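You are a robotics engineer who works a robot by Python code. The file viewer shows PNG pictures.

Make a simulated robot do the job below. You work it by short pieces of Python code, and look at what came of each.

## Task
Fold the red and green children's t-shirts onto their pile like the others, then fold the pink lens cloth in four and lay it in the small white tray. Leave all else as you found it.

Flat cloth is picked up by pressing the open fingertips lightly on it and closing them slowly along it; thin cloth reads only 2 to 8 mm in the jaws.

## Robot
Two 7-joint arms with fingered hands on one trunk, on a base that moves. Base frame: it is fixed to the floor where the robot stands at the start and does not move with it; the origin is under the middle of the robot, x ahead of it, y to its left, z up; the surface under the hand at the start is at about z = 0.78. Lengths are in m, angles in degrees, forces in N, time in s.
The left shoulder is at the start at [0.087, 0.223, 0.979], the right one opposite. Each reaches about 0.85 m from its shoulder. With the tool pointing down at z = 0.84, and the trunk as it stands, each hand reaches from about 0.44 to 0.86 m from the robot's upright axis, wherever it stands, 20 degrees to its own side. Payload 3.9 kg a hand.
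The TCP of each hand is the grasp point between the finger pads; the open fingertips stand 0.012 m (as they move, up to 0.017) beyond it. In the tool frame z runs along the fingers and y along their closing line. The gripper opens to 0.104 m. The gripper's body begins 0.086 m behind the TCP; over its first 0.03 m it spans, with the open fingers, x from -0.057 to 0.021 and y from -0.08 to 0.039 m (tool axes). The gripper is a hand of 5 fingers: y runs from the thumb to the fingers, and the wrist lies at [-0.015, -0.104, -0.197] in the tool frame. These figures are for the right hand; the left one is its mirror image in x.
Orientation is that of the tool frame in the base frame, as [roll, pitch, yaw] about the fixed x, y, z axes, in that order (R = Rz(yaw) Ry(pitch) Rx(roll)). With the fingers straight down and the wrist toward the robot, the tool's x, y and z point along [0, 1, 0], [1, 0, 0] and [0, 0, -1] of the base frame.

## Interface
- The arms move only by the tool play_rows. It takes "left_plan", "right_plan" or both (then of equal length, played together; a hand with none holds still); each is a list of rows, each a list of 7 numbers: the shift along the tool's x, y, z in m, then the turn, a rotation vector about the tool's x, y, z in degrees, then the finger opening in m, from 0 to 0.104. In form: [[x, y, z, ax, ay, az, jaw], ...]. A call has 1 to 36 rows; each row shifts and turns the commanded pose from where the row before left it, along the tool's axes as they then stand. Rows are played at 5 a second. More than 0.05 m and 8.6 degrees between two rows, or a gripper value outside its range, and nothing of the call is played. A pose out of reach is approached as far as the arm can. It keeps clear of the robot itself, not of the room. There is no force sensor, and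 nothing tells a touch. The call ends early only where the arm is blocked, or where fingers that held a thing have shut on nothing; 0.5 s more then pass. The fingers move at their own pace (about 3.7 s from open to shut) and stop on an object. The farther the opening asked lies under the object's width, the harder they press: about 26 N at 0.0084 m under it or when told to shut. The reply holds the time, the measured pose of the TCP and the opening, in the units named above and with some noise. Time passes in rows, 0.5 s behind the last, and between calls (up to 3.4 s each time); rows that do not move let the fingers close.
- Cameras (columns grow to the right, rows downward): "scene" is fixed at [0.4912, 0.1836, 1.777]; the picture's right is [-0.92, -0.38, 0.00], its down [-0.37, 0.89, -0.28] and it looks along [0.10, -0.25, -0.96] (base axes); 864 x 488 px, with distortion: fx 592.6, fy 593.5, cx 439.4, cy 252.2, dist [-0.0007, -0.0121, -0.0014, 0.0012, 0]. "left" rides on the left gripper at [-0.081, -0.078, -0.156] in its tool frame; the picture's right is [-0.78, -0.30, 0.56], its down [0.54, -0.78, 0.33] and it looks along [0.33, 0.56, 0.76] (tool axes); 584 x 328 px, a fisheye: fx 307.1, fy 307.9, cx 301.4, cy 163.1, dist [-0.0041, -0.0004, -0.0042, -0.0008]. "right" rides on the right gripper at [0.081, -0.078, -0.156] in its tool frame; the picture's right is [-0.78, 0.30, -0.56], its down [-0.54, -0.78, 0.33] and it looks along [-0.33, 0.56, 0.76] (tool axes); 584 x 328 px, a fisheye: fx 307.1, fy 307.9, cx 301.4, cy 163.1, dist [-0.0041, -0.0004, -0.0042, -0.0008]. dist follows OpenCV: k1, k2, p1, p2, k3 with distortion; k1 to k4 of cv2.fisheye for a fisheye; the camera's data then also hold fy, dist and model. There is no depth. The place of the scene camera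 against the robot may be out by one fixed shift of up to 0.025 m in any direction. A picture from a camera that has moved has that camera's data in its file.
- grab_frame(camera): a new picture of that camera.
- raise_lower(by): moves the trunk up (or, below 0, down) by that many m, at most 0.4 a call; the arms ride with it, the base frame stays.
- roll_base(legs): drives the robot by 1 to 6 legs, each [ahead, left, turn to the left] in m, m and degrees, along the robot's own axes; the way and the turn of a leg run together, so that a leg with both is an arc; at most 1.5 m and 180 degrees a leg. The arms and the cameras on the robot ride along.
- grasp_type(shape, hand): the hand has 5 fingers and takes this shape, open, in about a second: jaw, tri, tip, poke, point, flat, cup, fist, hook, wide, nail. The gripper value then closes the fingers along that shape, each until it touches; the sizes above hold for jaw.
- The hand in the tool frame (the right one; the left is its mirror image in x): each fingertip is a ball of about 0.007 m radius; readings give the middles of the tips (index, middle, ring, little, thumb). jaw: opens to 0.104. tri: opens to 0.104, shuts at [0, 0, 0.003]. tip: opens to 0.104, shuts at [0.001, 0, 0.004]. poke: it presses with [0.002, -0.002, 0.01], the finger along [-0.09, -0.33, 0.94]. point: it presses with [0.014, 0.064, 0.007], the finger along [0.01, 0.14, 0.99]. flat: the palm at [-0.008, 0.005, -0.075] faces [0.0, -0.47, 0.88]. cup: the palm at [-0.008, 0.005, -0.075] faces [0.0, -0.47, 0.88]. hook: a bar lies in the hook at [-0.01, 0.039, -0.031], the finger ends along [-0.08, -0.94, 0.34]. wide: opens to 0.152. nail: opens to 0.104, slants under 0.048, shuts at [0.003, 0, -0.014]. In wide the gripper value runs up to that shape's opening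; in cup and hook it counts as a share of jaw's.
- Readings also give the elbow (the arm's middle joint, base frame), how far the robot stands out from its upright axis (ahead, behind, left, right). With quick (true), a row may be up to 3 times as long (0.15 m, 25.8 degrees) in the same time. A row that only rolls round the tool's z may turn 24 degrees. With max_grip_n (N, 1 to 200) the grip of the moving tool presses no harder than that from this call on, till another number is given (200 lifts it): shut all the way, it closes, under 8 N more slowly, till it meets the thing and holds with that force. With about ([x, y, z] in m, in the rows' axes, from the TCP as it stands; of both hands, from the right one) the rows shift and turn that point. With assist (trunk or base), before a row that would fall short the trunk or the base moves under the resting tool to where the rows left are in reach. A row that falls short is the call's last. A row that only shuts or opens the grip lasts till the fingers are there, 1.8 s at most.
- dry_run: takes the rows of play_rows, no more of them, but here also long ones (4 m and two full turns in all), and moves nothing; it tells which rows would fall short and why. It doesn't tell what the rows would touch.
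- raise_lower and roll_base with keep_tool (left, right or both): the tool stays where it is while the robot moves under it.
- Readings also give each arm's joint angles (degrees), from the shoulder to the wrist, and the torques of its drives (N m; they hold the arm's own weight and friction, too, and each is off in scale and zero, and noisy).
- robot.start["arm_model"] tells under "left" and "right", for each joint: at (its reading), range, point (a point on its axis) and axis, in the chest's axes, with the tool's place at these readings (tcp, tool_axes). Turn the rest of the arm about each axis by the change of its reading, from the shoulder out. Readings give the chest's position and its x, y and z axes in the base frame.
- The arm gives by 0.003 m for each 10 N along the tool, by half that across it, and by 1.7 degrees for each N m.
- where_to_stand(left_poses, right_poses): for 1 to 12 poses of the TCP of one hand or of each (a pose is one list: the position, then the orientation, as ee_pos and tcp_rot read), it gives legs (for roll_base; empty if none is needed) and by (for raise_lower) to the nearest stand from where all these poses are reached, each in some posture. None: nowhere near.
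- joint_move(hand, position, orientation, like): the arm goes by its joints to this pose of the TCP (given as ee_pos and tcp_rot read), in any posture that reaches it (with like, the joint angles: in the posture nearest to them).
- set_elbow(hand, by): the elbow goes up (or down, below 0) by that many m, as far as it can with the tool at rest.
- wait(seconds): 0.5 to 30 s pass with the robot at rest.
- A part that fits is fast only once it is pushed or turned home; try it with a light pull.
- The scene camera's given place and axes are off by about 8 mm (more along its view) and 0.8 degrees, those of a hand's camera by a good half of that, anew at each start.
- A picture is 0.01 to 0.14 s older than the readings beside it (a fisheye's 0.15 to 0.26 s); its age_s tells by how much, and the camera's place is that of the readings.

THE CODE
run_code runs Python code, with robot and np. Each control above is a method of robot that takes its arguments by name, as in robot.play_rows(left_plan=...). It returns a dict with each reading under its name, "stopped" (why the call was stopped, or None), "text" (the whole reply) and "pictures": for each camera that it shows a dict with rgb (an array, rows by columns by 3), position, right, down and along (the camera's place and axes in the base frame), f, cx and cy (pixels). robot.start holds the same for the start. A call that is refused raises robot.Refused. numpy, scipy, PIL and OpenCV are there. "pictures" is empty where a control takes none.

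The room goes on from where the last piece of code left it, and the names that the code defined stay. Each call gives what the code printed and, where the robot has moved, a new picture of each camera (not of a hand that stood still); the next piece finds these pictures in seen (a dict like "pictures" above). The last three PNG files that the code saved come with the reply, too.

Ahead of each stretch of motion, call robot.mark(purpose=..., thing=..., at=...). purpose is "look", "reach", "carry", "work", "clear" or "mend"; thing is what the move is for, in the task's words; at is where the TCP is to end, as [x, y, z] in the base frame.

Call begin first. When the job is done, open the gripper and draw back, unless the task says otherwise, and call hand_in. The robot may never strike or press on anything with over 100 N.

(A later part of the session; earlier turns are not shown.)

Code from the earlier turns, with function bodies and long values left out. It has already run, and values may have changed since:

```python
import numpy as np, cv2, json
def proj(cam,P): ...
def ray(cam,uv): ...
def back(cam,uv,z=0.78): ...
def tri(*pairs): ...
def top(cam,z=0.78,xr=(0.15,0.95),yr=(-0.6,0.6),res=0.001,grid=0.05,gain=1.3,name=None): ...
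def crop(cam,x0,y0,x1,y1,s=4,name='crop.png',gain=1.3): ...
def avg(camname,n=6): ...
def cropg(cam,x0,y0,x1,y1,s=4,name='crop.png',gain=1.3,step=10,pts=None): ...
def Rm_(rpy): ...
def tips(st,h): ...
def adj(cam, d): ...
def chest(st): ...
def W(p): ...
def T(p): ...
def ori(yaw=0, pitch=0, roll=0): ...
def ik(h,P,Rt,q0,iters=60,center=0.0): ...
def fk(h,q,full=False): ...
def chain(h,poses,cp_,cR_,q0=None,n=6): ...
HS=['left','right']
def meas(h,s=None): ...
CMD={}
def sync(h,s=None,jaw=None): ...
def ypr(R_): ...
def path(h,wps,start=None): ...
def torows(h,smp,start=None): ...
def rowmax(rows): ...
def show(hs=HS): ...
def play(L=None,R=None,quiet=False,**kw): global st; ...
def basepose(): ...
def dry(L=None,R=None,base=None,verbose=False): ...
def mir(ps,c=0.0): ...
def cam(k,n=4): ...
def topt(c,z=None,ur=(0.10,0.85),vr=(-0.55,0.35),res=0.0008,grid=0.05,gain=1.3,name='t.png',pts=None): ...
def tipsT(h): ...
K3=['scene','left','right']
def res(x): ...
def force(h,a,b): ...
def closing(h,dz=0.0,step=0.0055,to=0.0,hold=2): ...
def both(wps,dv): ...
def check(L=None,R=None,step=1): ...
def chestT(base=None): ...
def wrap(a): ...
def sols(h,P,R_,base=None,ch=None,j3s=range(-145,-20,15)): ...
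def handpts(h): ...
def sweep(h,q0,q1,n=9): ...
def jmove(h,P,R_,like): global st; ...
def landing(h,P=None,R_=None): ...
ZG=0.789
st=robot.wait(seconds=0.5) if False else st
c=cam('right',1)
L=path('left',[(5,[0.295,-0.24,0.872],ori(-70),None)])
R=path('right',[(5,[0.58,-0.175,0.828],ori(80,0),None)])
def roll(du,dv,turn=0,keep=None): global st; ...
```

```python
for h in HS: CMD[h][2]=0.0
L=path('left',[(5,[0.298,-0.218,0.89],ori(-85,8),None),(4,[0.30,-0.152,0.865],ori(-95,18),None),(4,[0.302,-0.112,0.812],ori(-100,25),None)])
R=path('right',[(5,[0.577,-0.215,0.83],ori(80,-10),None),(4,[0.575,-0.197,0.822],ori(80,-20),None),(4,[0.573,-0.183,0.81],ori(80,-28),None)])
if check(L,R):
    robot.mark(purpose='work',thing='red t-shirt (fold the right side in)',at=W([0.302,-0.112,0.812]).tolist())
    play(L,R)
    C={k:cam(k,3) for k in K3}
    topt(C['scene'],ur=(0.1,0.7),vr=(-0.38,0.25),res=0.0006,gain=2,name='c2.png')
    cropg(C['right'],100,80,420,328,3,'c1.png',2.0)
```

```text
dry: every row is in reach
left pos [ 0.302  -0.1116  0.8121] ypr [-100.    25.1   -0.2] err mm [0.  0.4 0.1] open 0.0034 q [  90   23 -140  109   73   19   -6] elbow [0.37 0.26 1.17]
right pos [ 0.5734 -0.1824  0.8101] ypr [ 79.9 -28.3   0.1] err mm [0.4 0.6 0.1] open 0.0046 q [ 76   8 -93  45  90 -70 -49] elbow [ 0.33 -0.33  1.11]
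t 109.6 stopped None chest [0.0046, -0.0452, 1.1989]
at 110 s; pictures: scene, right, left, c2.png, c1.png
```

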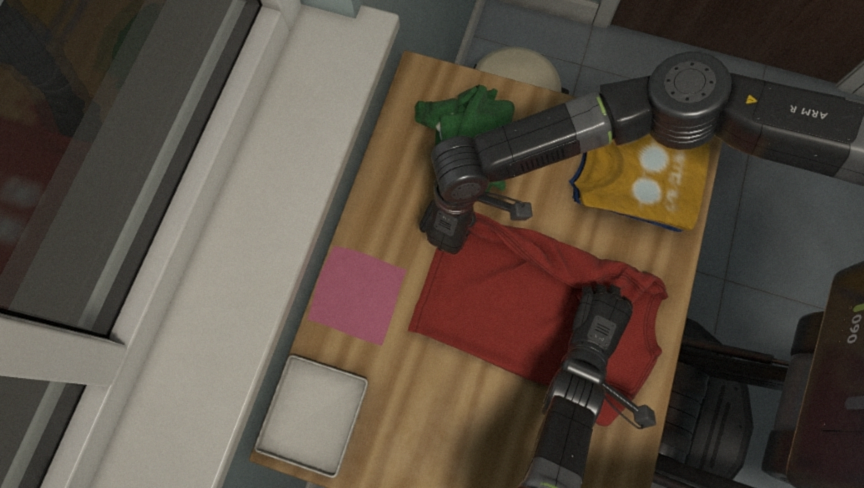

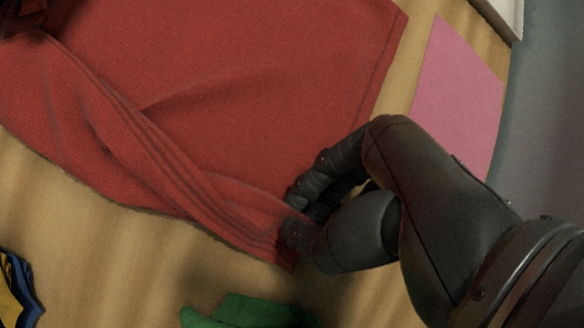

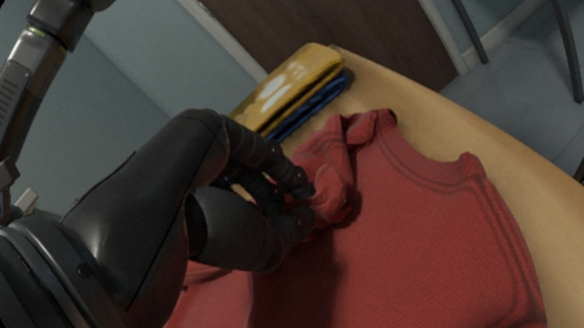

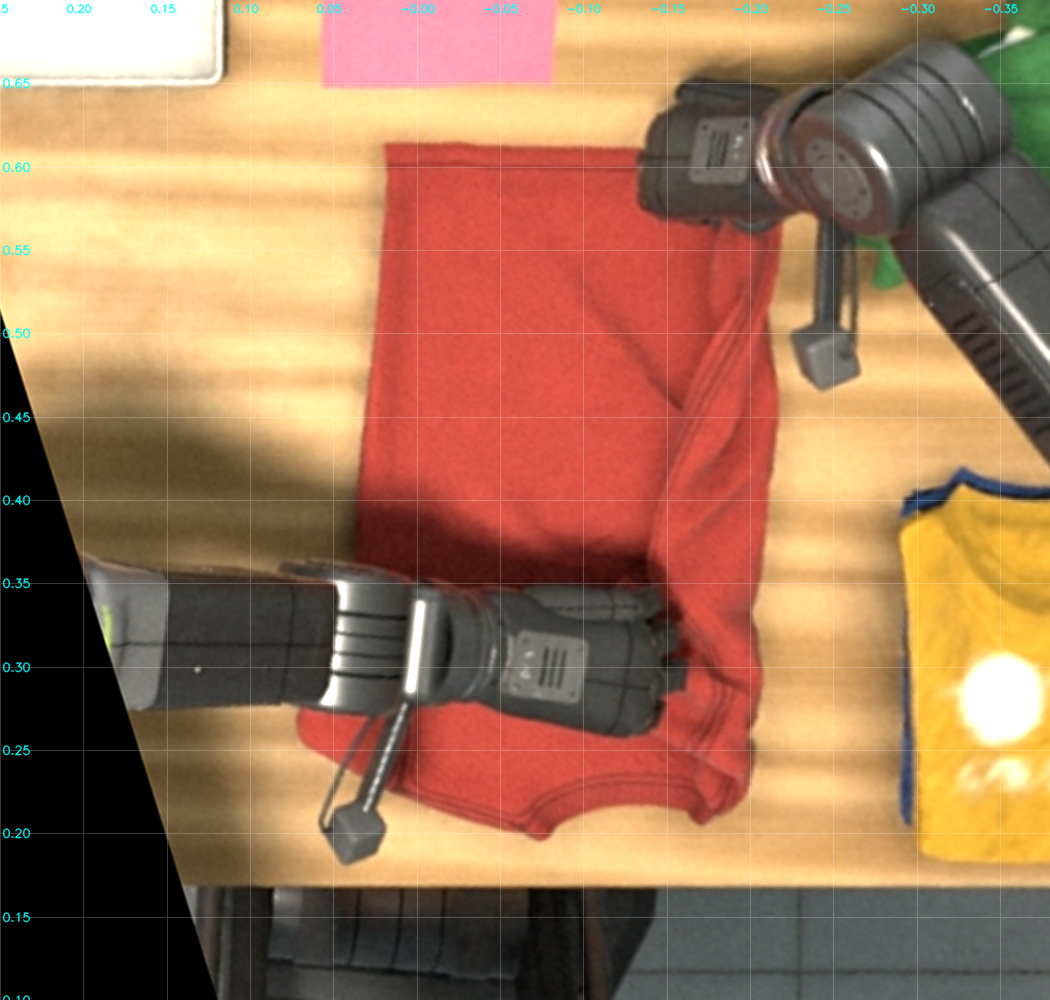

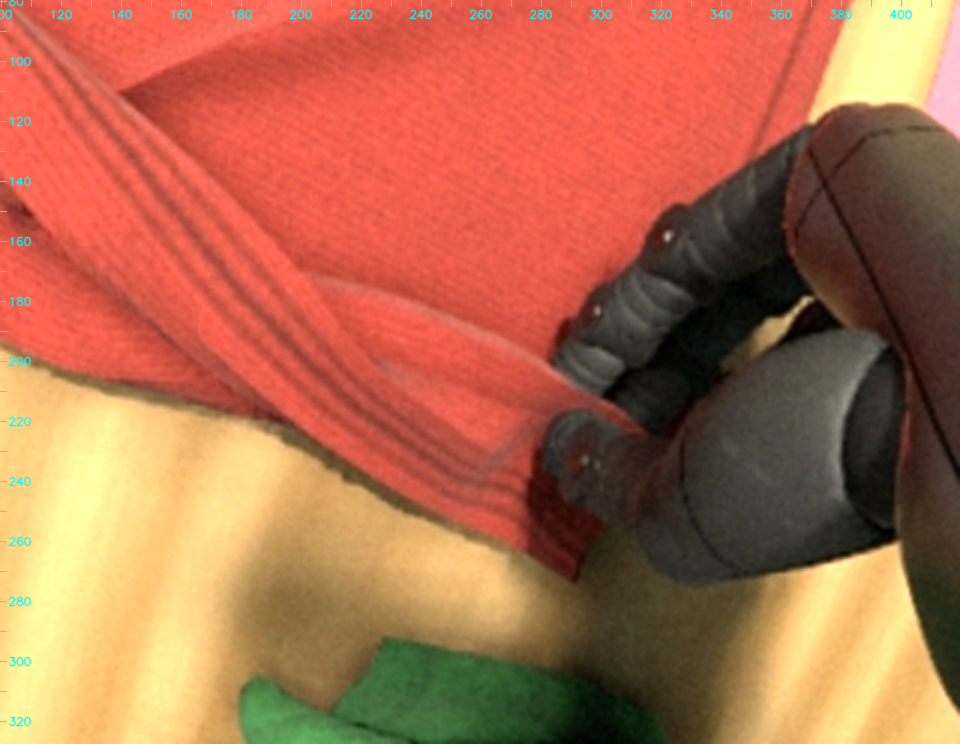

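```python
robot.mark(purpose='clear',thing='red t-shirt (right flap)',at=W([0.32,-0.08,0.87]).tolist())
L=path('left',[(2,[0.302,-0.113,0.805],None,0.0),(5,[0.302,-0.108,0.809],None,0.028),(5,[0.33,-0.075,0.87],ori(-88,8),0.044)])
R=path('right',[(2,[0.573,-0.183,0.806],None,0.0),(5,[0.573,-0.172,0.811],ori(80,-20),0.028),(5,[0.573,-0.165,0.845],ori(78,0),0.036)])
if check(L,R):
    play(L,R)
    C={k:cam(k,3) for k in K3}
    topt(C['scene'],ur=(0.1,0.7),vr=(-0.38,0.25),res=0.0006,gain=2,name='c2.png')
    topt(C['right'],z=0.785,ur=(0.35,0.65),vr=(-0.28,0.05),res=0.0003,gain=2,name='c3.png')
```

```text
dry: every row is in reach
left pos [ 0.3301 -0.0749  0.8699] ypr [-87.9   8.2   0.1] err mm [ 0.1  0.1 -0.1] open 0.0431 q [  82   39 -111  123   61  -27   10] elbow [0.33 0.34 1.15]
right pos [ 0.5733 -0.1652  0.845 ] ypr [77.9 -0.3 -0.2] err mm [ 0.3 -0.2  0. ] open 0.037 q [ 70  23 -79  59 103 -59 -58] elbow [ 0.3  -0.41  1.09]
t 112.5 stopped None chest [0.0039, -0.0456, 1.2004]
at 112 s; pictures: scene, right, left, c2.png, c3.png
```

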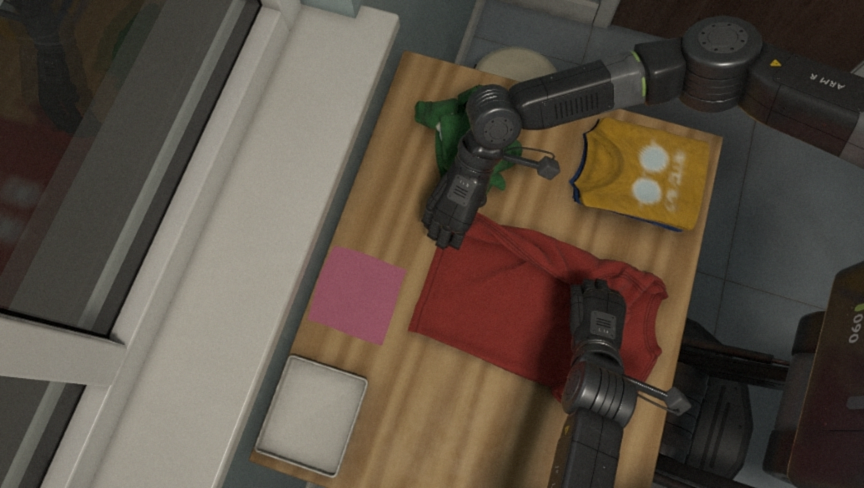

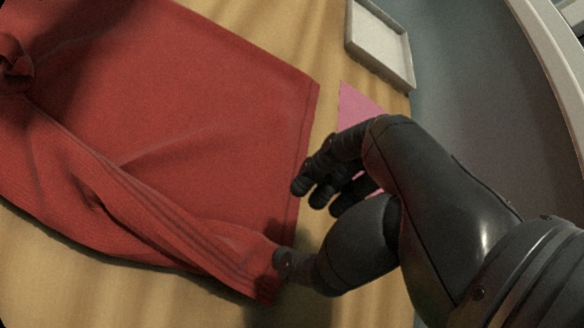

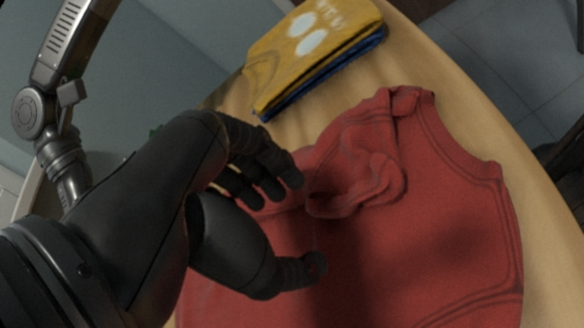

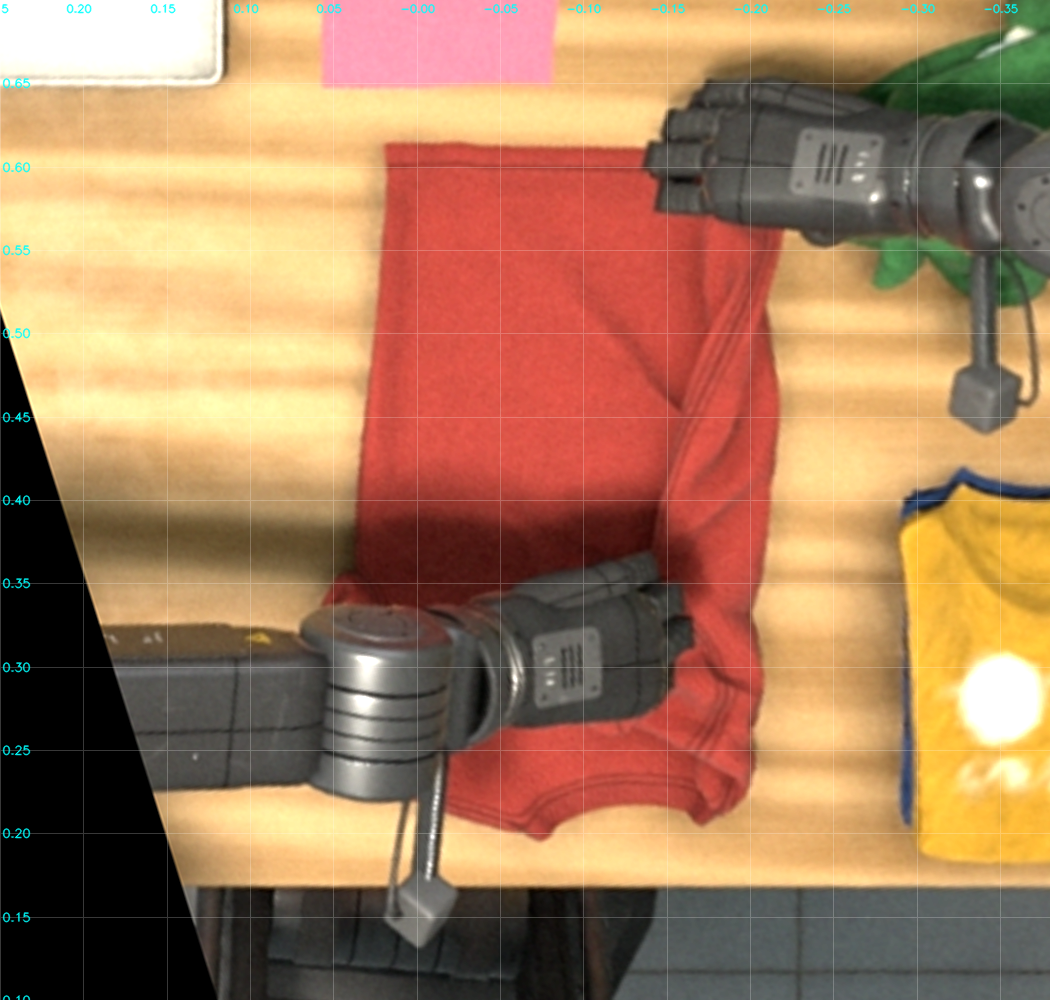

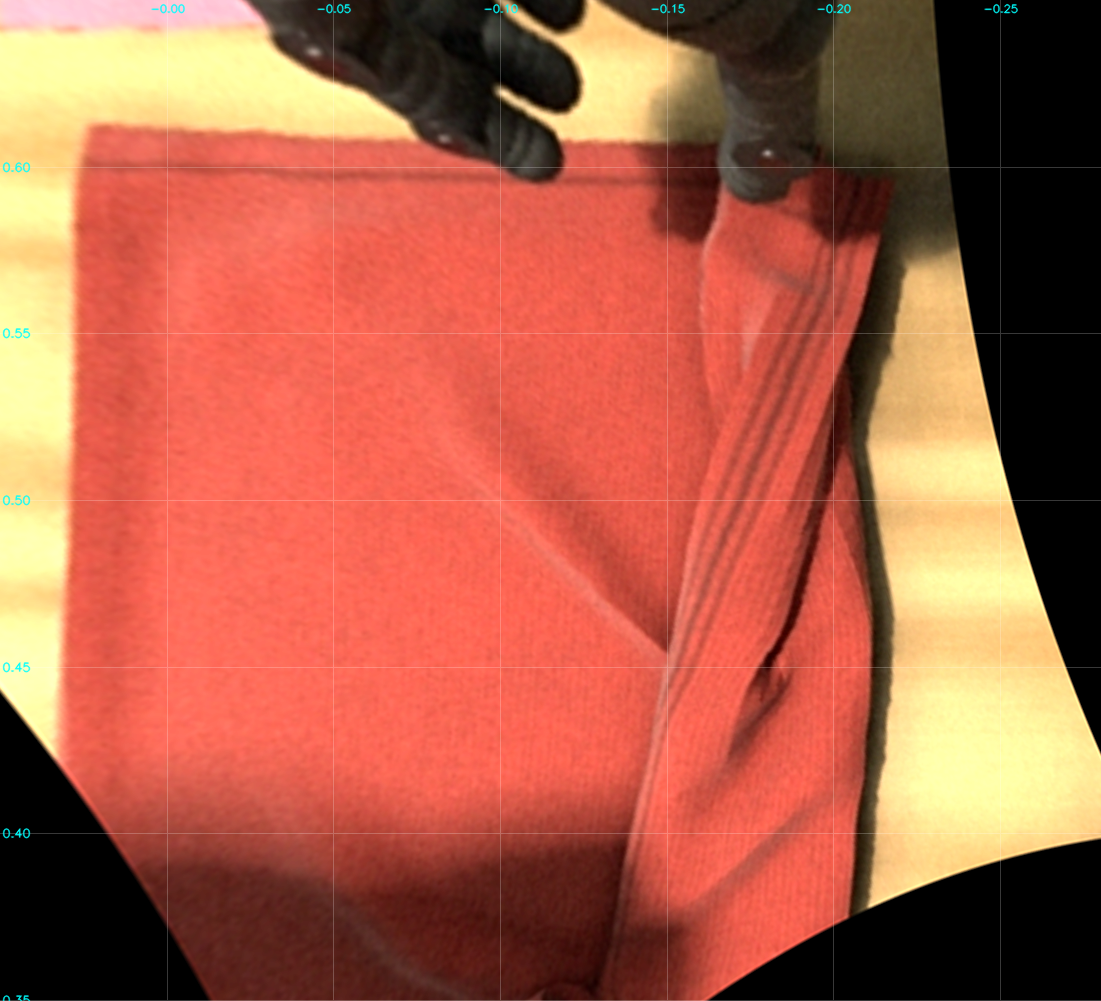

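```python
cropg(C['left'],270,60,480,260,5,'c1.png',2.4)
topt(C['left'],z=0.79,ur=(0.17,0.42),vr=(-0.25,0.03),res=0.0003,gain=2.4,name='c2.png')
cropg(C['right'],0,0,160,220,5,'c3.png',2.4);
```

```text
at 112 s; pictures: c1.png, c2.png, c3.png
```

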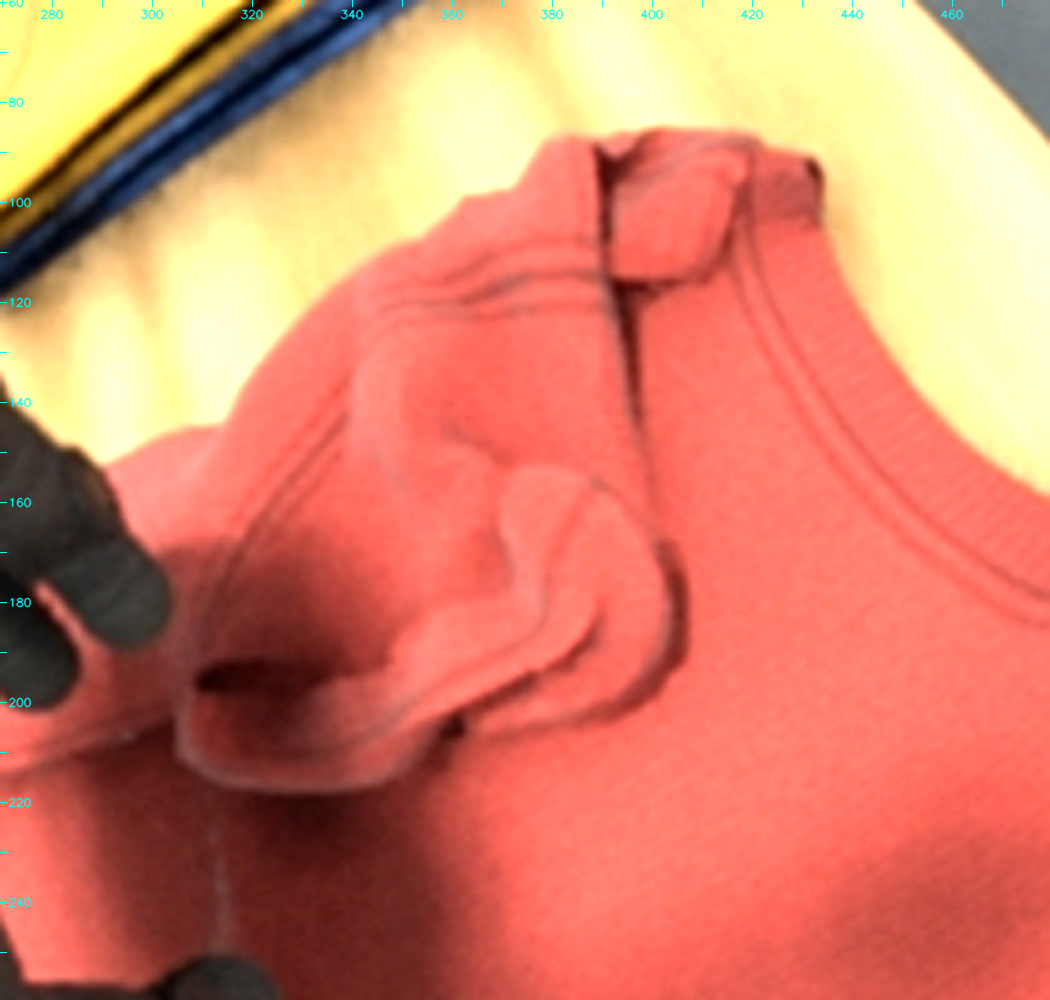

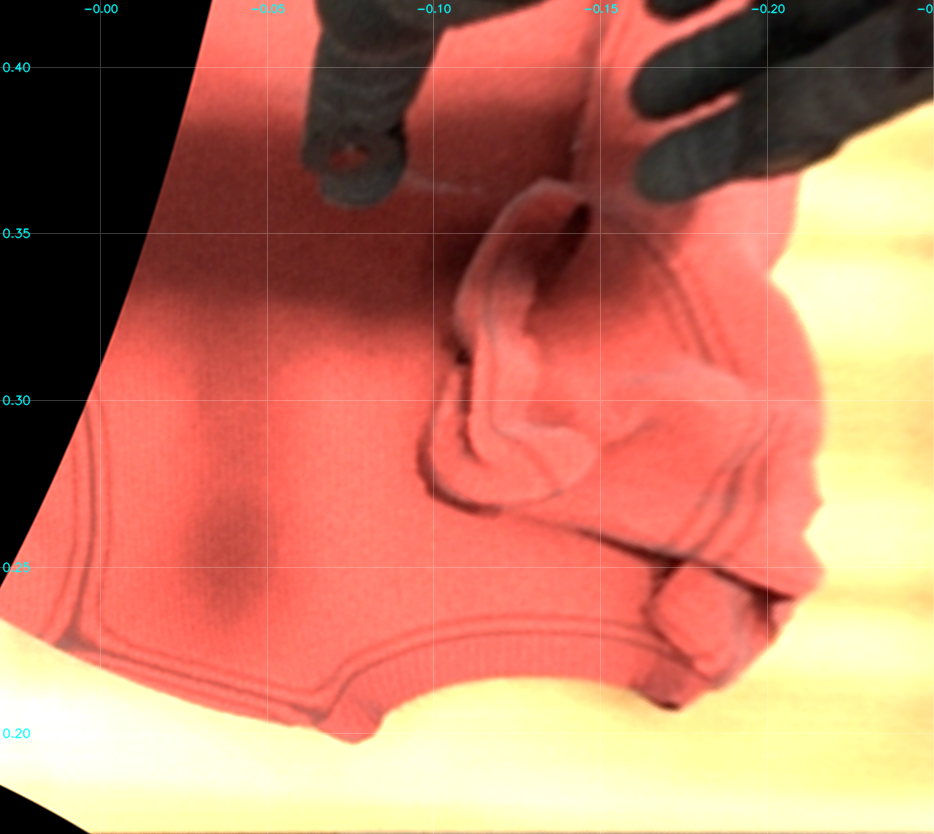

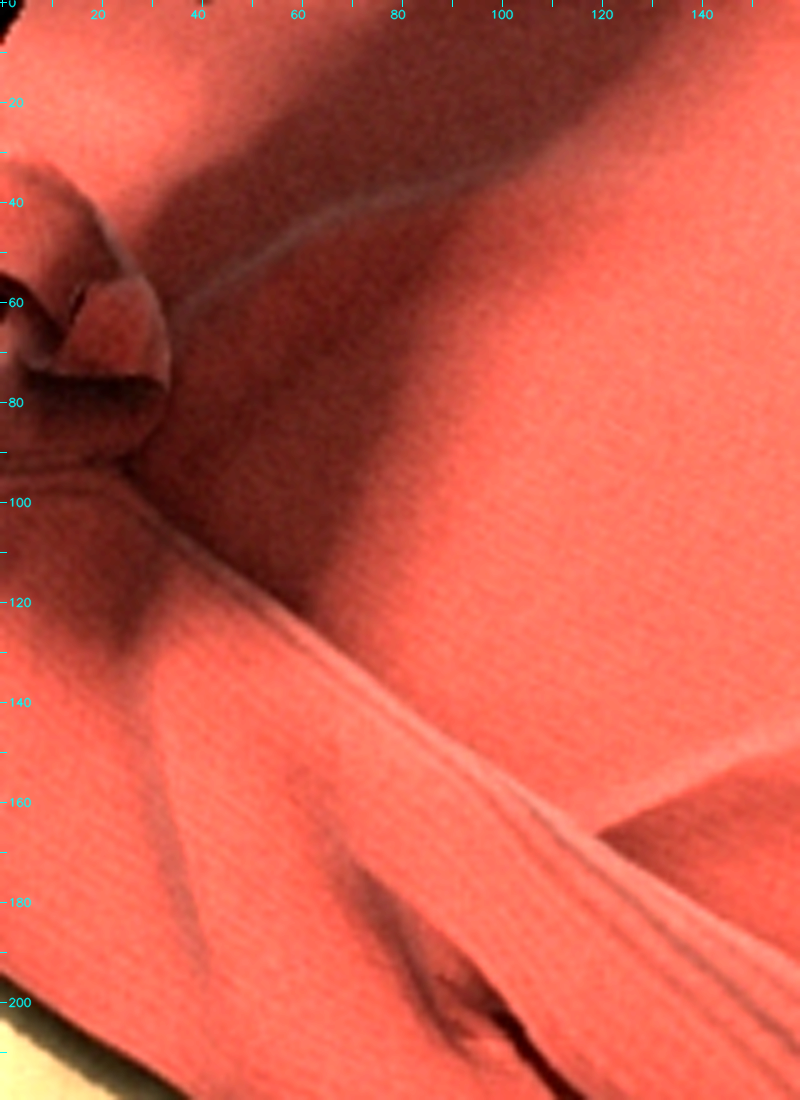

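```python
robot.mark(purpose='mend',thing='red t-shirt (smooth cuff and hem corner inward)',at=W([0.30,-0.04,0.806]).tolist())
L=path('left',[(4,[0.297,-0.124,0.835],ori(-88,-15),None),(3,[0.297,-0.124,0.813],None,None),(7,[0.298,-0.04,0.805],None,None),(3,[0.32,-0.02,0.85],ori(-85,-5),None)])
R=path('right',[(4,[0.577,-0.197,0.822],ori(78,5),0.042),(3,[0.577,-0.197,0.800],None,0.042),(8,None,None,0.0),(2,None,None,0.0)])
if check(L,R):
    play(L,R,max_grip_n=12); print(st['right_fingertips'])
    C={k:cam(k,3) for k in K3}
    topt(C['left'],z=0.79,ur=(0.17,0.42),vr=(-0.25,0.08),res=0.0003,gain=2.4,name='c2.png')
    cropg(C['right'],100,80,420,328,3,'c1.png',2.0)
```

```text
dry: every row is in reach
left pos [ 0.3197 -0.0199  0.8503] ypr [-84.9  -4.7   0.1] err mm [-0.3  0.1  0.3] open 0.0434 q [  86   41 -115  126   60  -38   16] elbow [0.33 0.35 1.17]
right pos [ 0.5764 -0.1968  0.7999] ypr [77.9  4.8 -0.1] err mm [-0.6  0.2 -0.1] open 0.0115 q [ 64  23 -74  51 108 -59 -72] elbow [ 0.28 -0.41  1.06]
t 116.4 stopped None chest [0.004, -0.0455, 1.199]
[[0.0051, 0.0116, 0.0035], [-0.0112, 0.0116, 0.0036], [-0.0283, 0.0082, 0.0016], [-0.0428, 0.0094, -0.012], [0.0004, -0.0059, -0.0004]]
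at 116 s; pictures: scene, right, left, c2.png, c1.png
```

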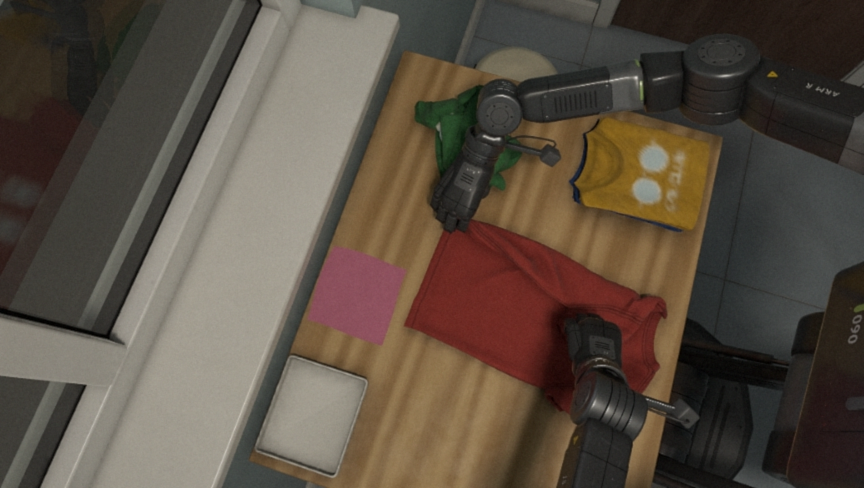

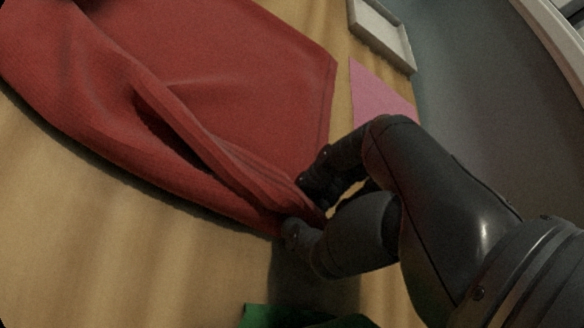

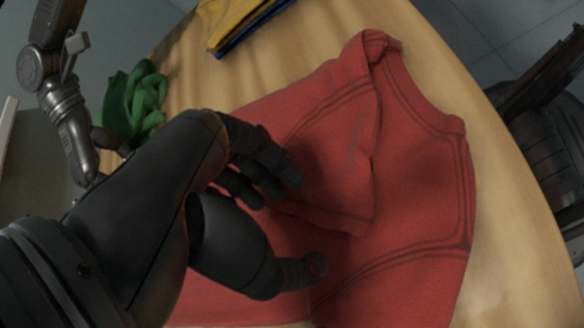

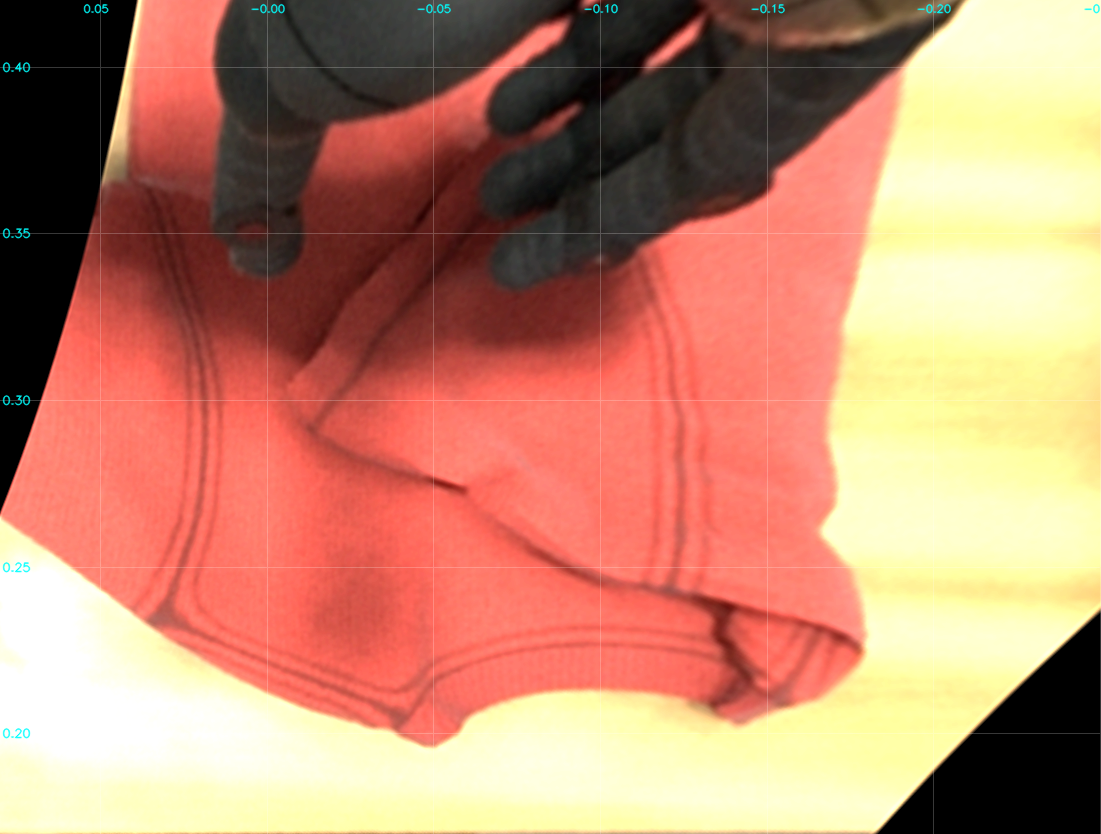

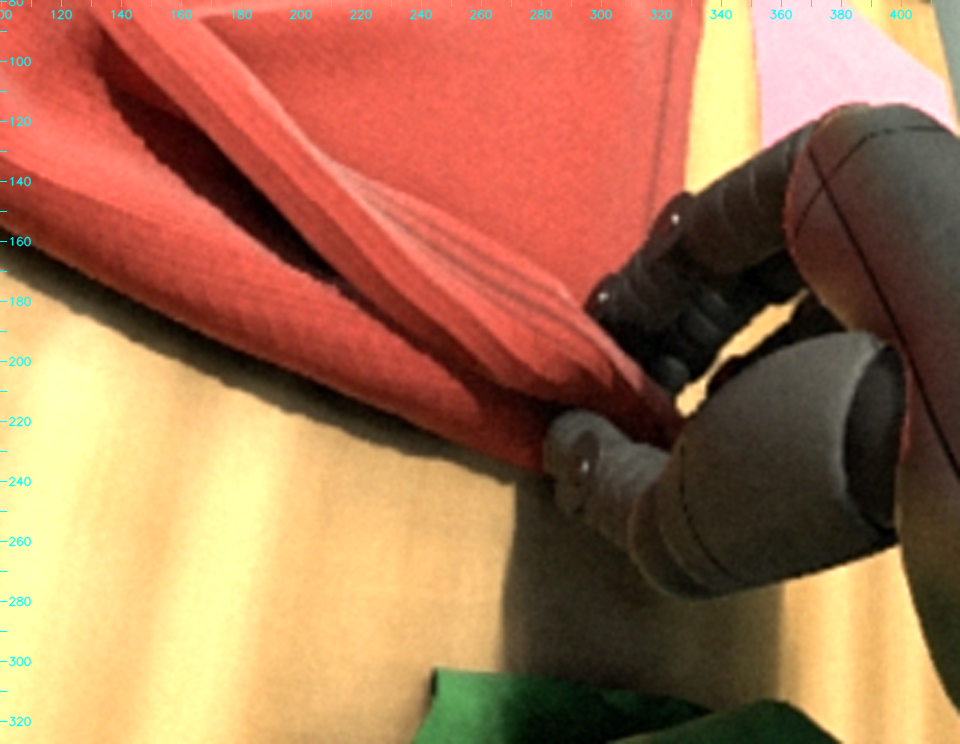

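```python
robot.mark(purpose='mend',thing='red t-shirt (lay the hem corner inward)',at=W([0.577,-0.125,0.815]).tolist())
R=path('right',[(2,[0.577,-0.192,0.806],ori(78,0),0.012),(6,[0.577,-0.160,0.808],ori(78,5),0.044),(4,[0.577,-0.125,0.808],None,None),(4,[0.55,-0.12,0.87],ori(72,3),None)])
L=path('left',[(16,[0.45,0.13,0.89],ori(-70,3),None)])
if check(L,R):
    play(L,R)
    C={k:cam(k,3) for k in K3}
    topt(C['scene'],ur=(0.1,0.7),vr=(-0.38,0.25),res=0.0006,gain=2,name='c2.png')
    topt(C['right'],z=0.785,ur=(0.3,0.65),vr=(-0.28,0.08),res=0.0004,gain=2,name='c3.png')
```

```text
dry: every row is in reach
left pos [0.4496 0.1312 0.8895] ypr [-70.   3.   0.] err mm [-0.4  1.2 -0.5] open 0.0434 q [  92   66 -114  111  104  -32  -34] elbow [0.23 0.45 1.2 ]
right pos [ 0.5497 -0.1195  0.8696] ypr [71.7  2.9 -0.1] err mm [-0.3  0.5 -0.4] open 0.0443 q [ 72  26 -82  74  97 -50 -39] elbow [ 0.29 -0.42  1.1 ]
t 120.1 stopped None chest [0.0035, -0.0447, 1.1999]
at 120 s; pictures: scene, right, left, c2.png, c3.png
```

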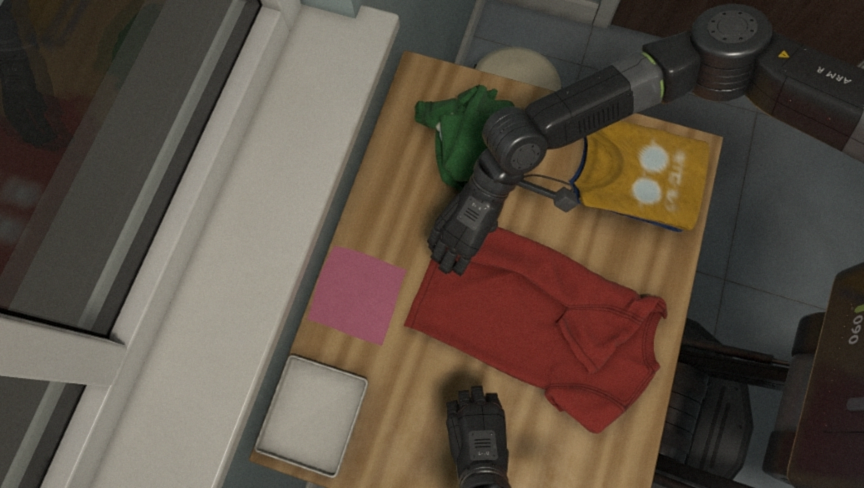

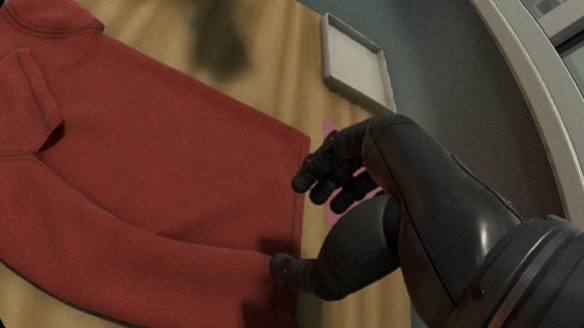

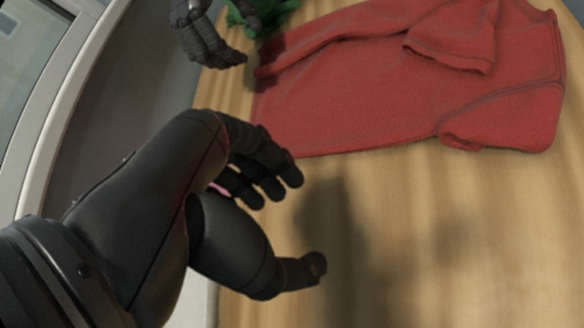

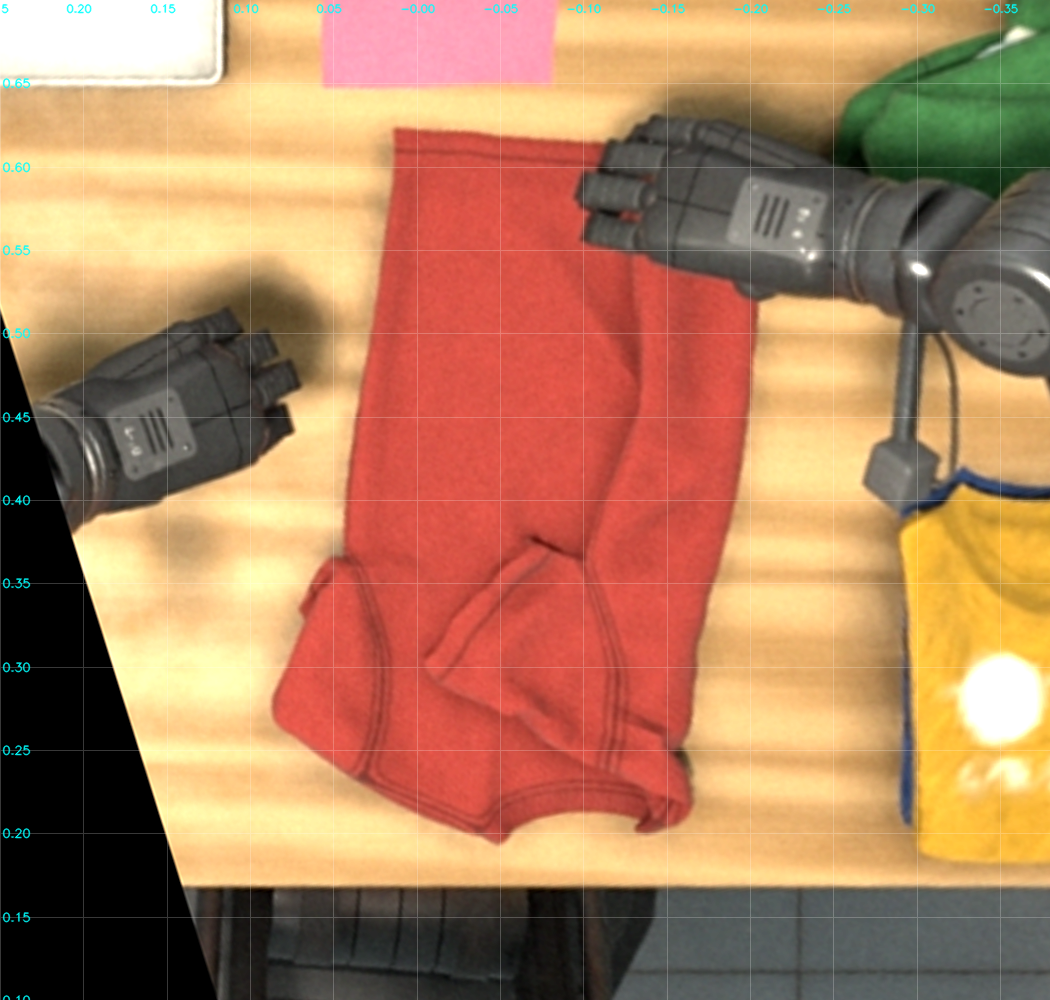

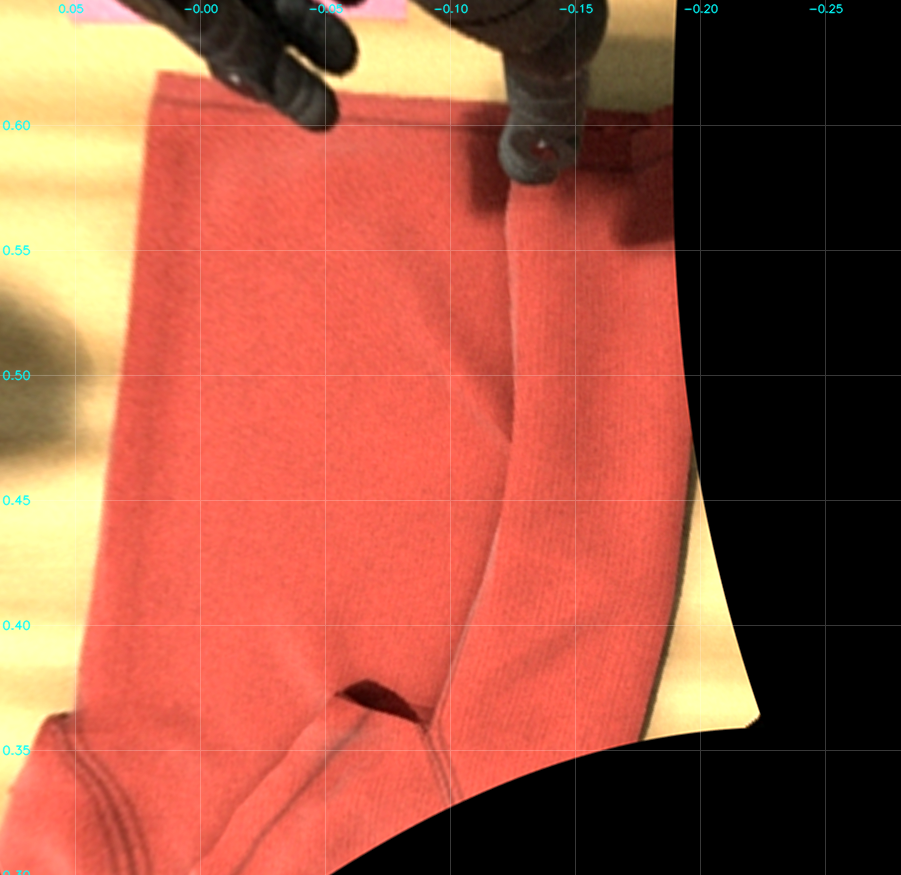

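```python
L=path('left',[(9,[0.585,0.012,0.84],ori(-80,4),0.035),(4,[0.592,0.003,0.815],None,None)])
R=path('right',[(9,[0.315,0.04,0.855],ori(72,2),0.04),(4,[0.298,0.058,0.818],None,None)])
if check(L,R):
    robot.mark(purpose='reach',thing='red t-shirt (left sleeve and hem corner)',at=W([0.592,0.003,0.79]).tolist())
    play(L,R)
    C={k:cam(k,3) for k in K3}
    topt(C['left'],z=0.786,ur=(0.48,0.68),vr=(-0.22,0.08),res=0.0003,gain=2,name='c2.png',pts=landing('left'))
    topt(C['right'],z=0.786,ur=(0.18,0.42),vr=(-0.1,0.2),res=0.0003,gain=2,name='c3.png',pts=landing('right'))
```

```text
dry: every row is in reach
left pos [0.5916 0.0035 0.8146] ypr [-79.7   4.    0. ] err mm [-0.4  0.5 -0.4] open 0.0337 q [ 76  28 -99  61 124 -42 -63] elbow [0.35 0.29 1.12]
right pos [0.2983 0.058  0.8172] ypr [71.7  1.8 -0.2] err mm [ 0.3  0.  -0.8] open 0.0418 q [ 59  14 -96 112  38 -54  29] elbow [ 0.28 -0.36  1.03]
t 123.7 stopped None chest [0.0039, -0.0448, 1.2002]
at 124 s; pictures: scene, right, left, c2.png, c3.png
```

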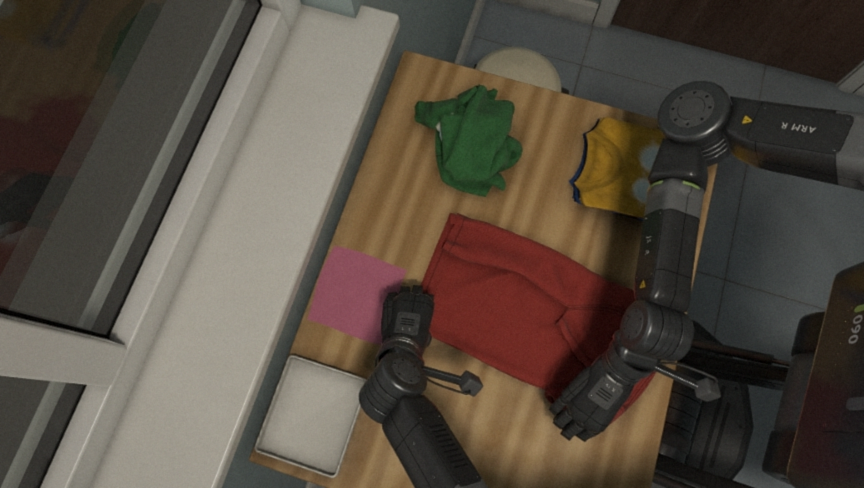

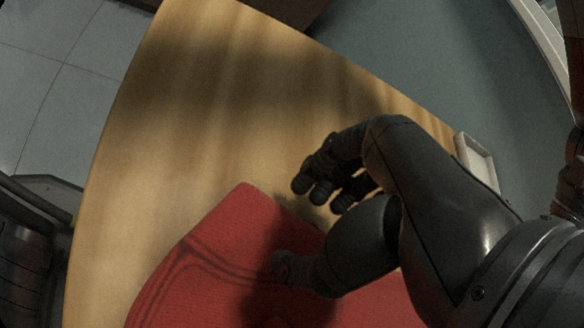

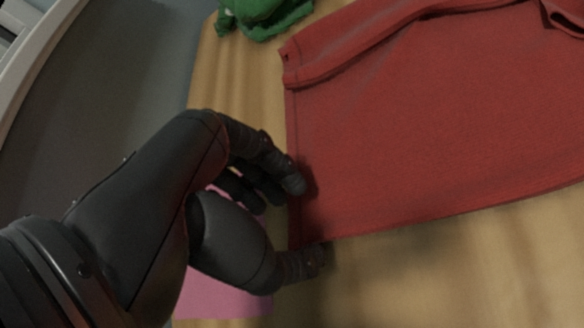

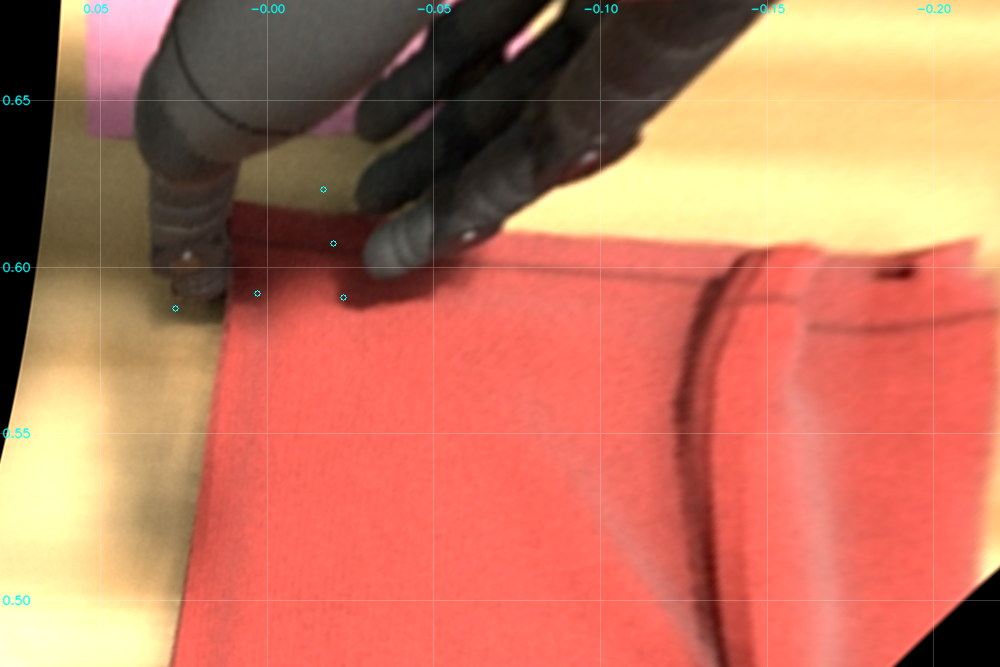

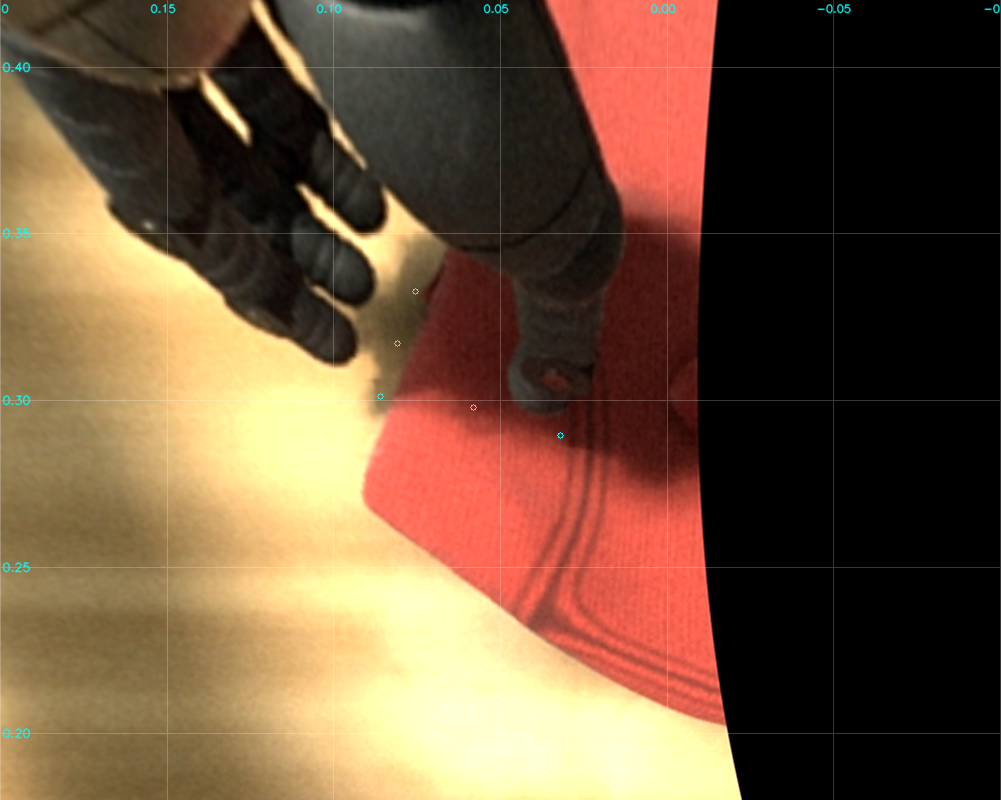

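```python
robot.mark(purpose='work',thing='red t-shirt (pinch left sleeve and hem corner)',at=W([0.592,0.0,0.79]).tolist())
L=path('left',[(4,[0.592,0.0,0.7895],ori(-80,5),None),(7,None,None,0.0),(3,None,None,0.0)])
R=path('right',[(4,[0.298,0.061,0.791],ori(72,-2),None),(7,None,None,0.0),(3,None,None,0.0)])
play(L,R,max_grip_n=12)
for h in HS: print(st[h+'_fingertips'])
C={k:cam(k,2) for k in K3}
cropg(C['right'],180,100,420,328,4,'c1.png',2.0);cropg(C['left'],180,100,420,328,4,'c2.png',2.5);
```

```text
left pos [ 5.911e-01 -4.000e-04  7.918e-01] ypr [-79.7   5.3  -0.1] err mm [-0.9 -0.4  2.3] open 0.0085 q [ 72  27 -96  57 125 -42 -68] elbow [0.35 0.28 1.1 ]
right pos [0.2992 0.0617 0.7928] ypr [71.7 -1.8 -0.3] err mm [1.2 0.7 1.8] open 0.0132 q [ 58  11 -97 107  39 -55  27] elbow [ 0.28 -0.34  1.02]
t 128.2 stopped None chest [0.0027, -0.045, 1.2002]
[[-0.0045, 0.0099, 0.0036], [0.0105, 0.0114, 0.0027], [0.0277, 0.0072, 0.0011], [0.0431, 0.009, -0.0117], [-0.0016, -0.0042, 0.0013]]
[[0.007, 0.0113, 0.0035], [-0.0109, 0.0121, 0.0033], [-0.0278, 0.0085, 0.0008], [-0.0426, 0.011, -0.0119], [0.0011, -0.0054, -0.0001]]
at 128 s; pictures: scene, right, left, c1.png, c2.png
```

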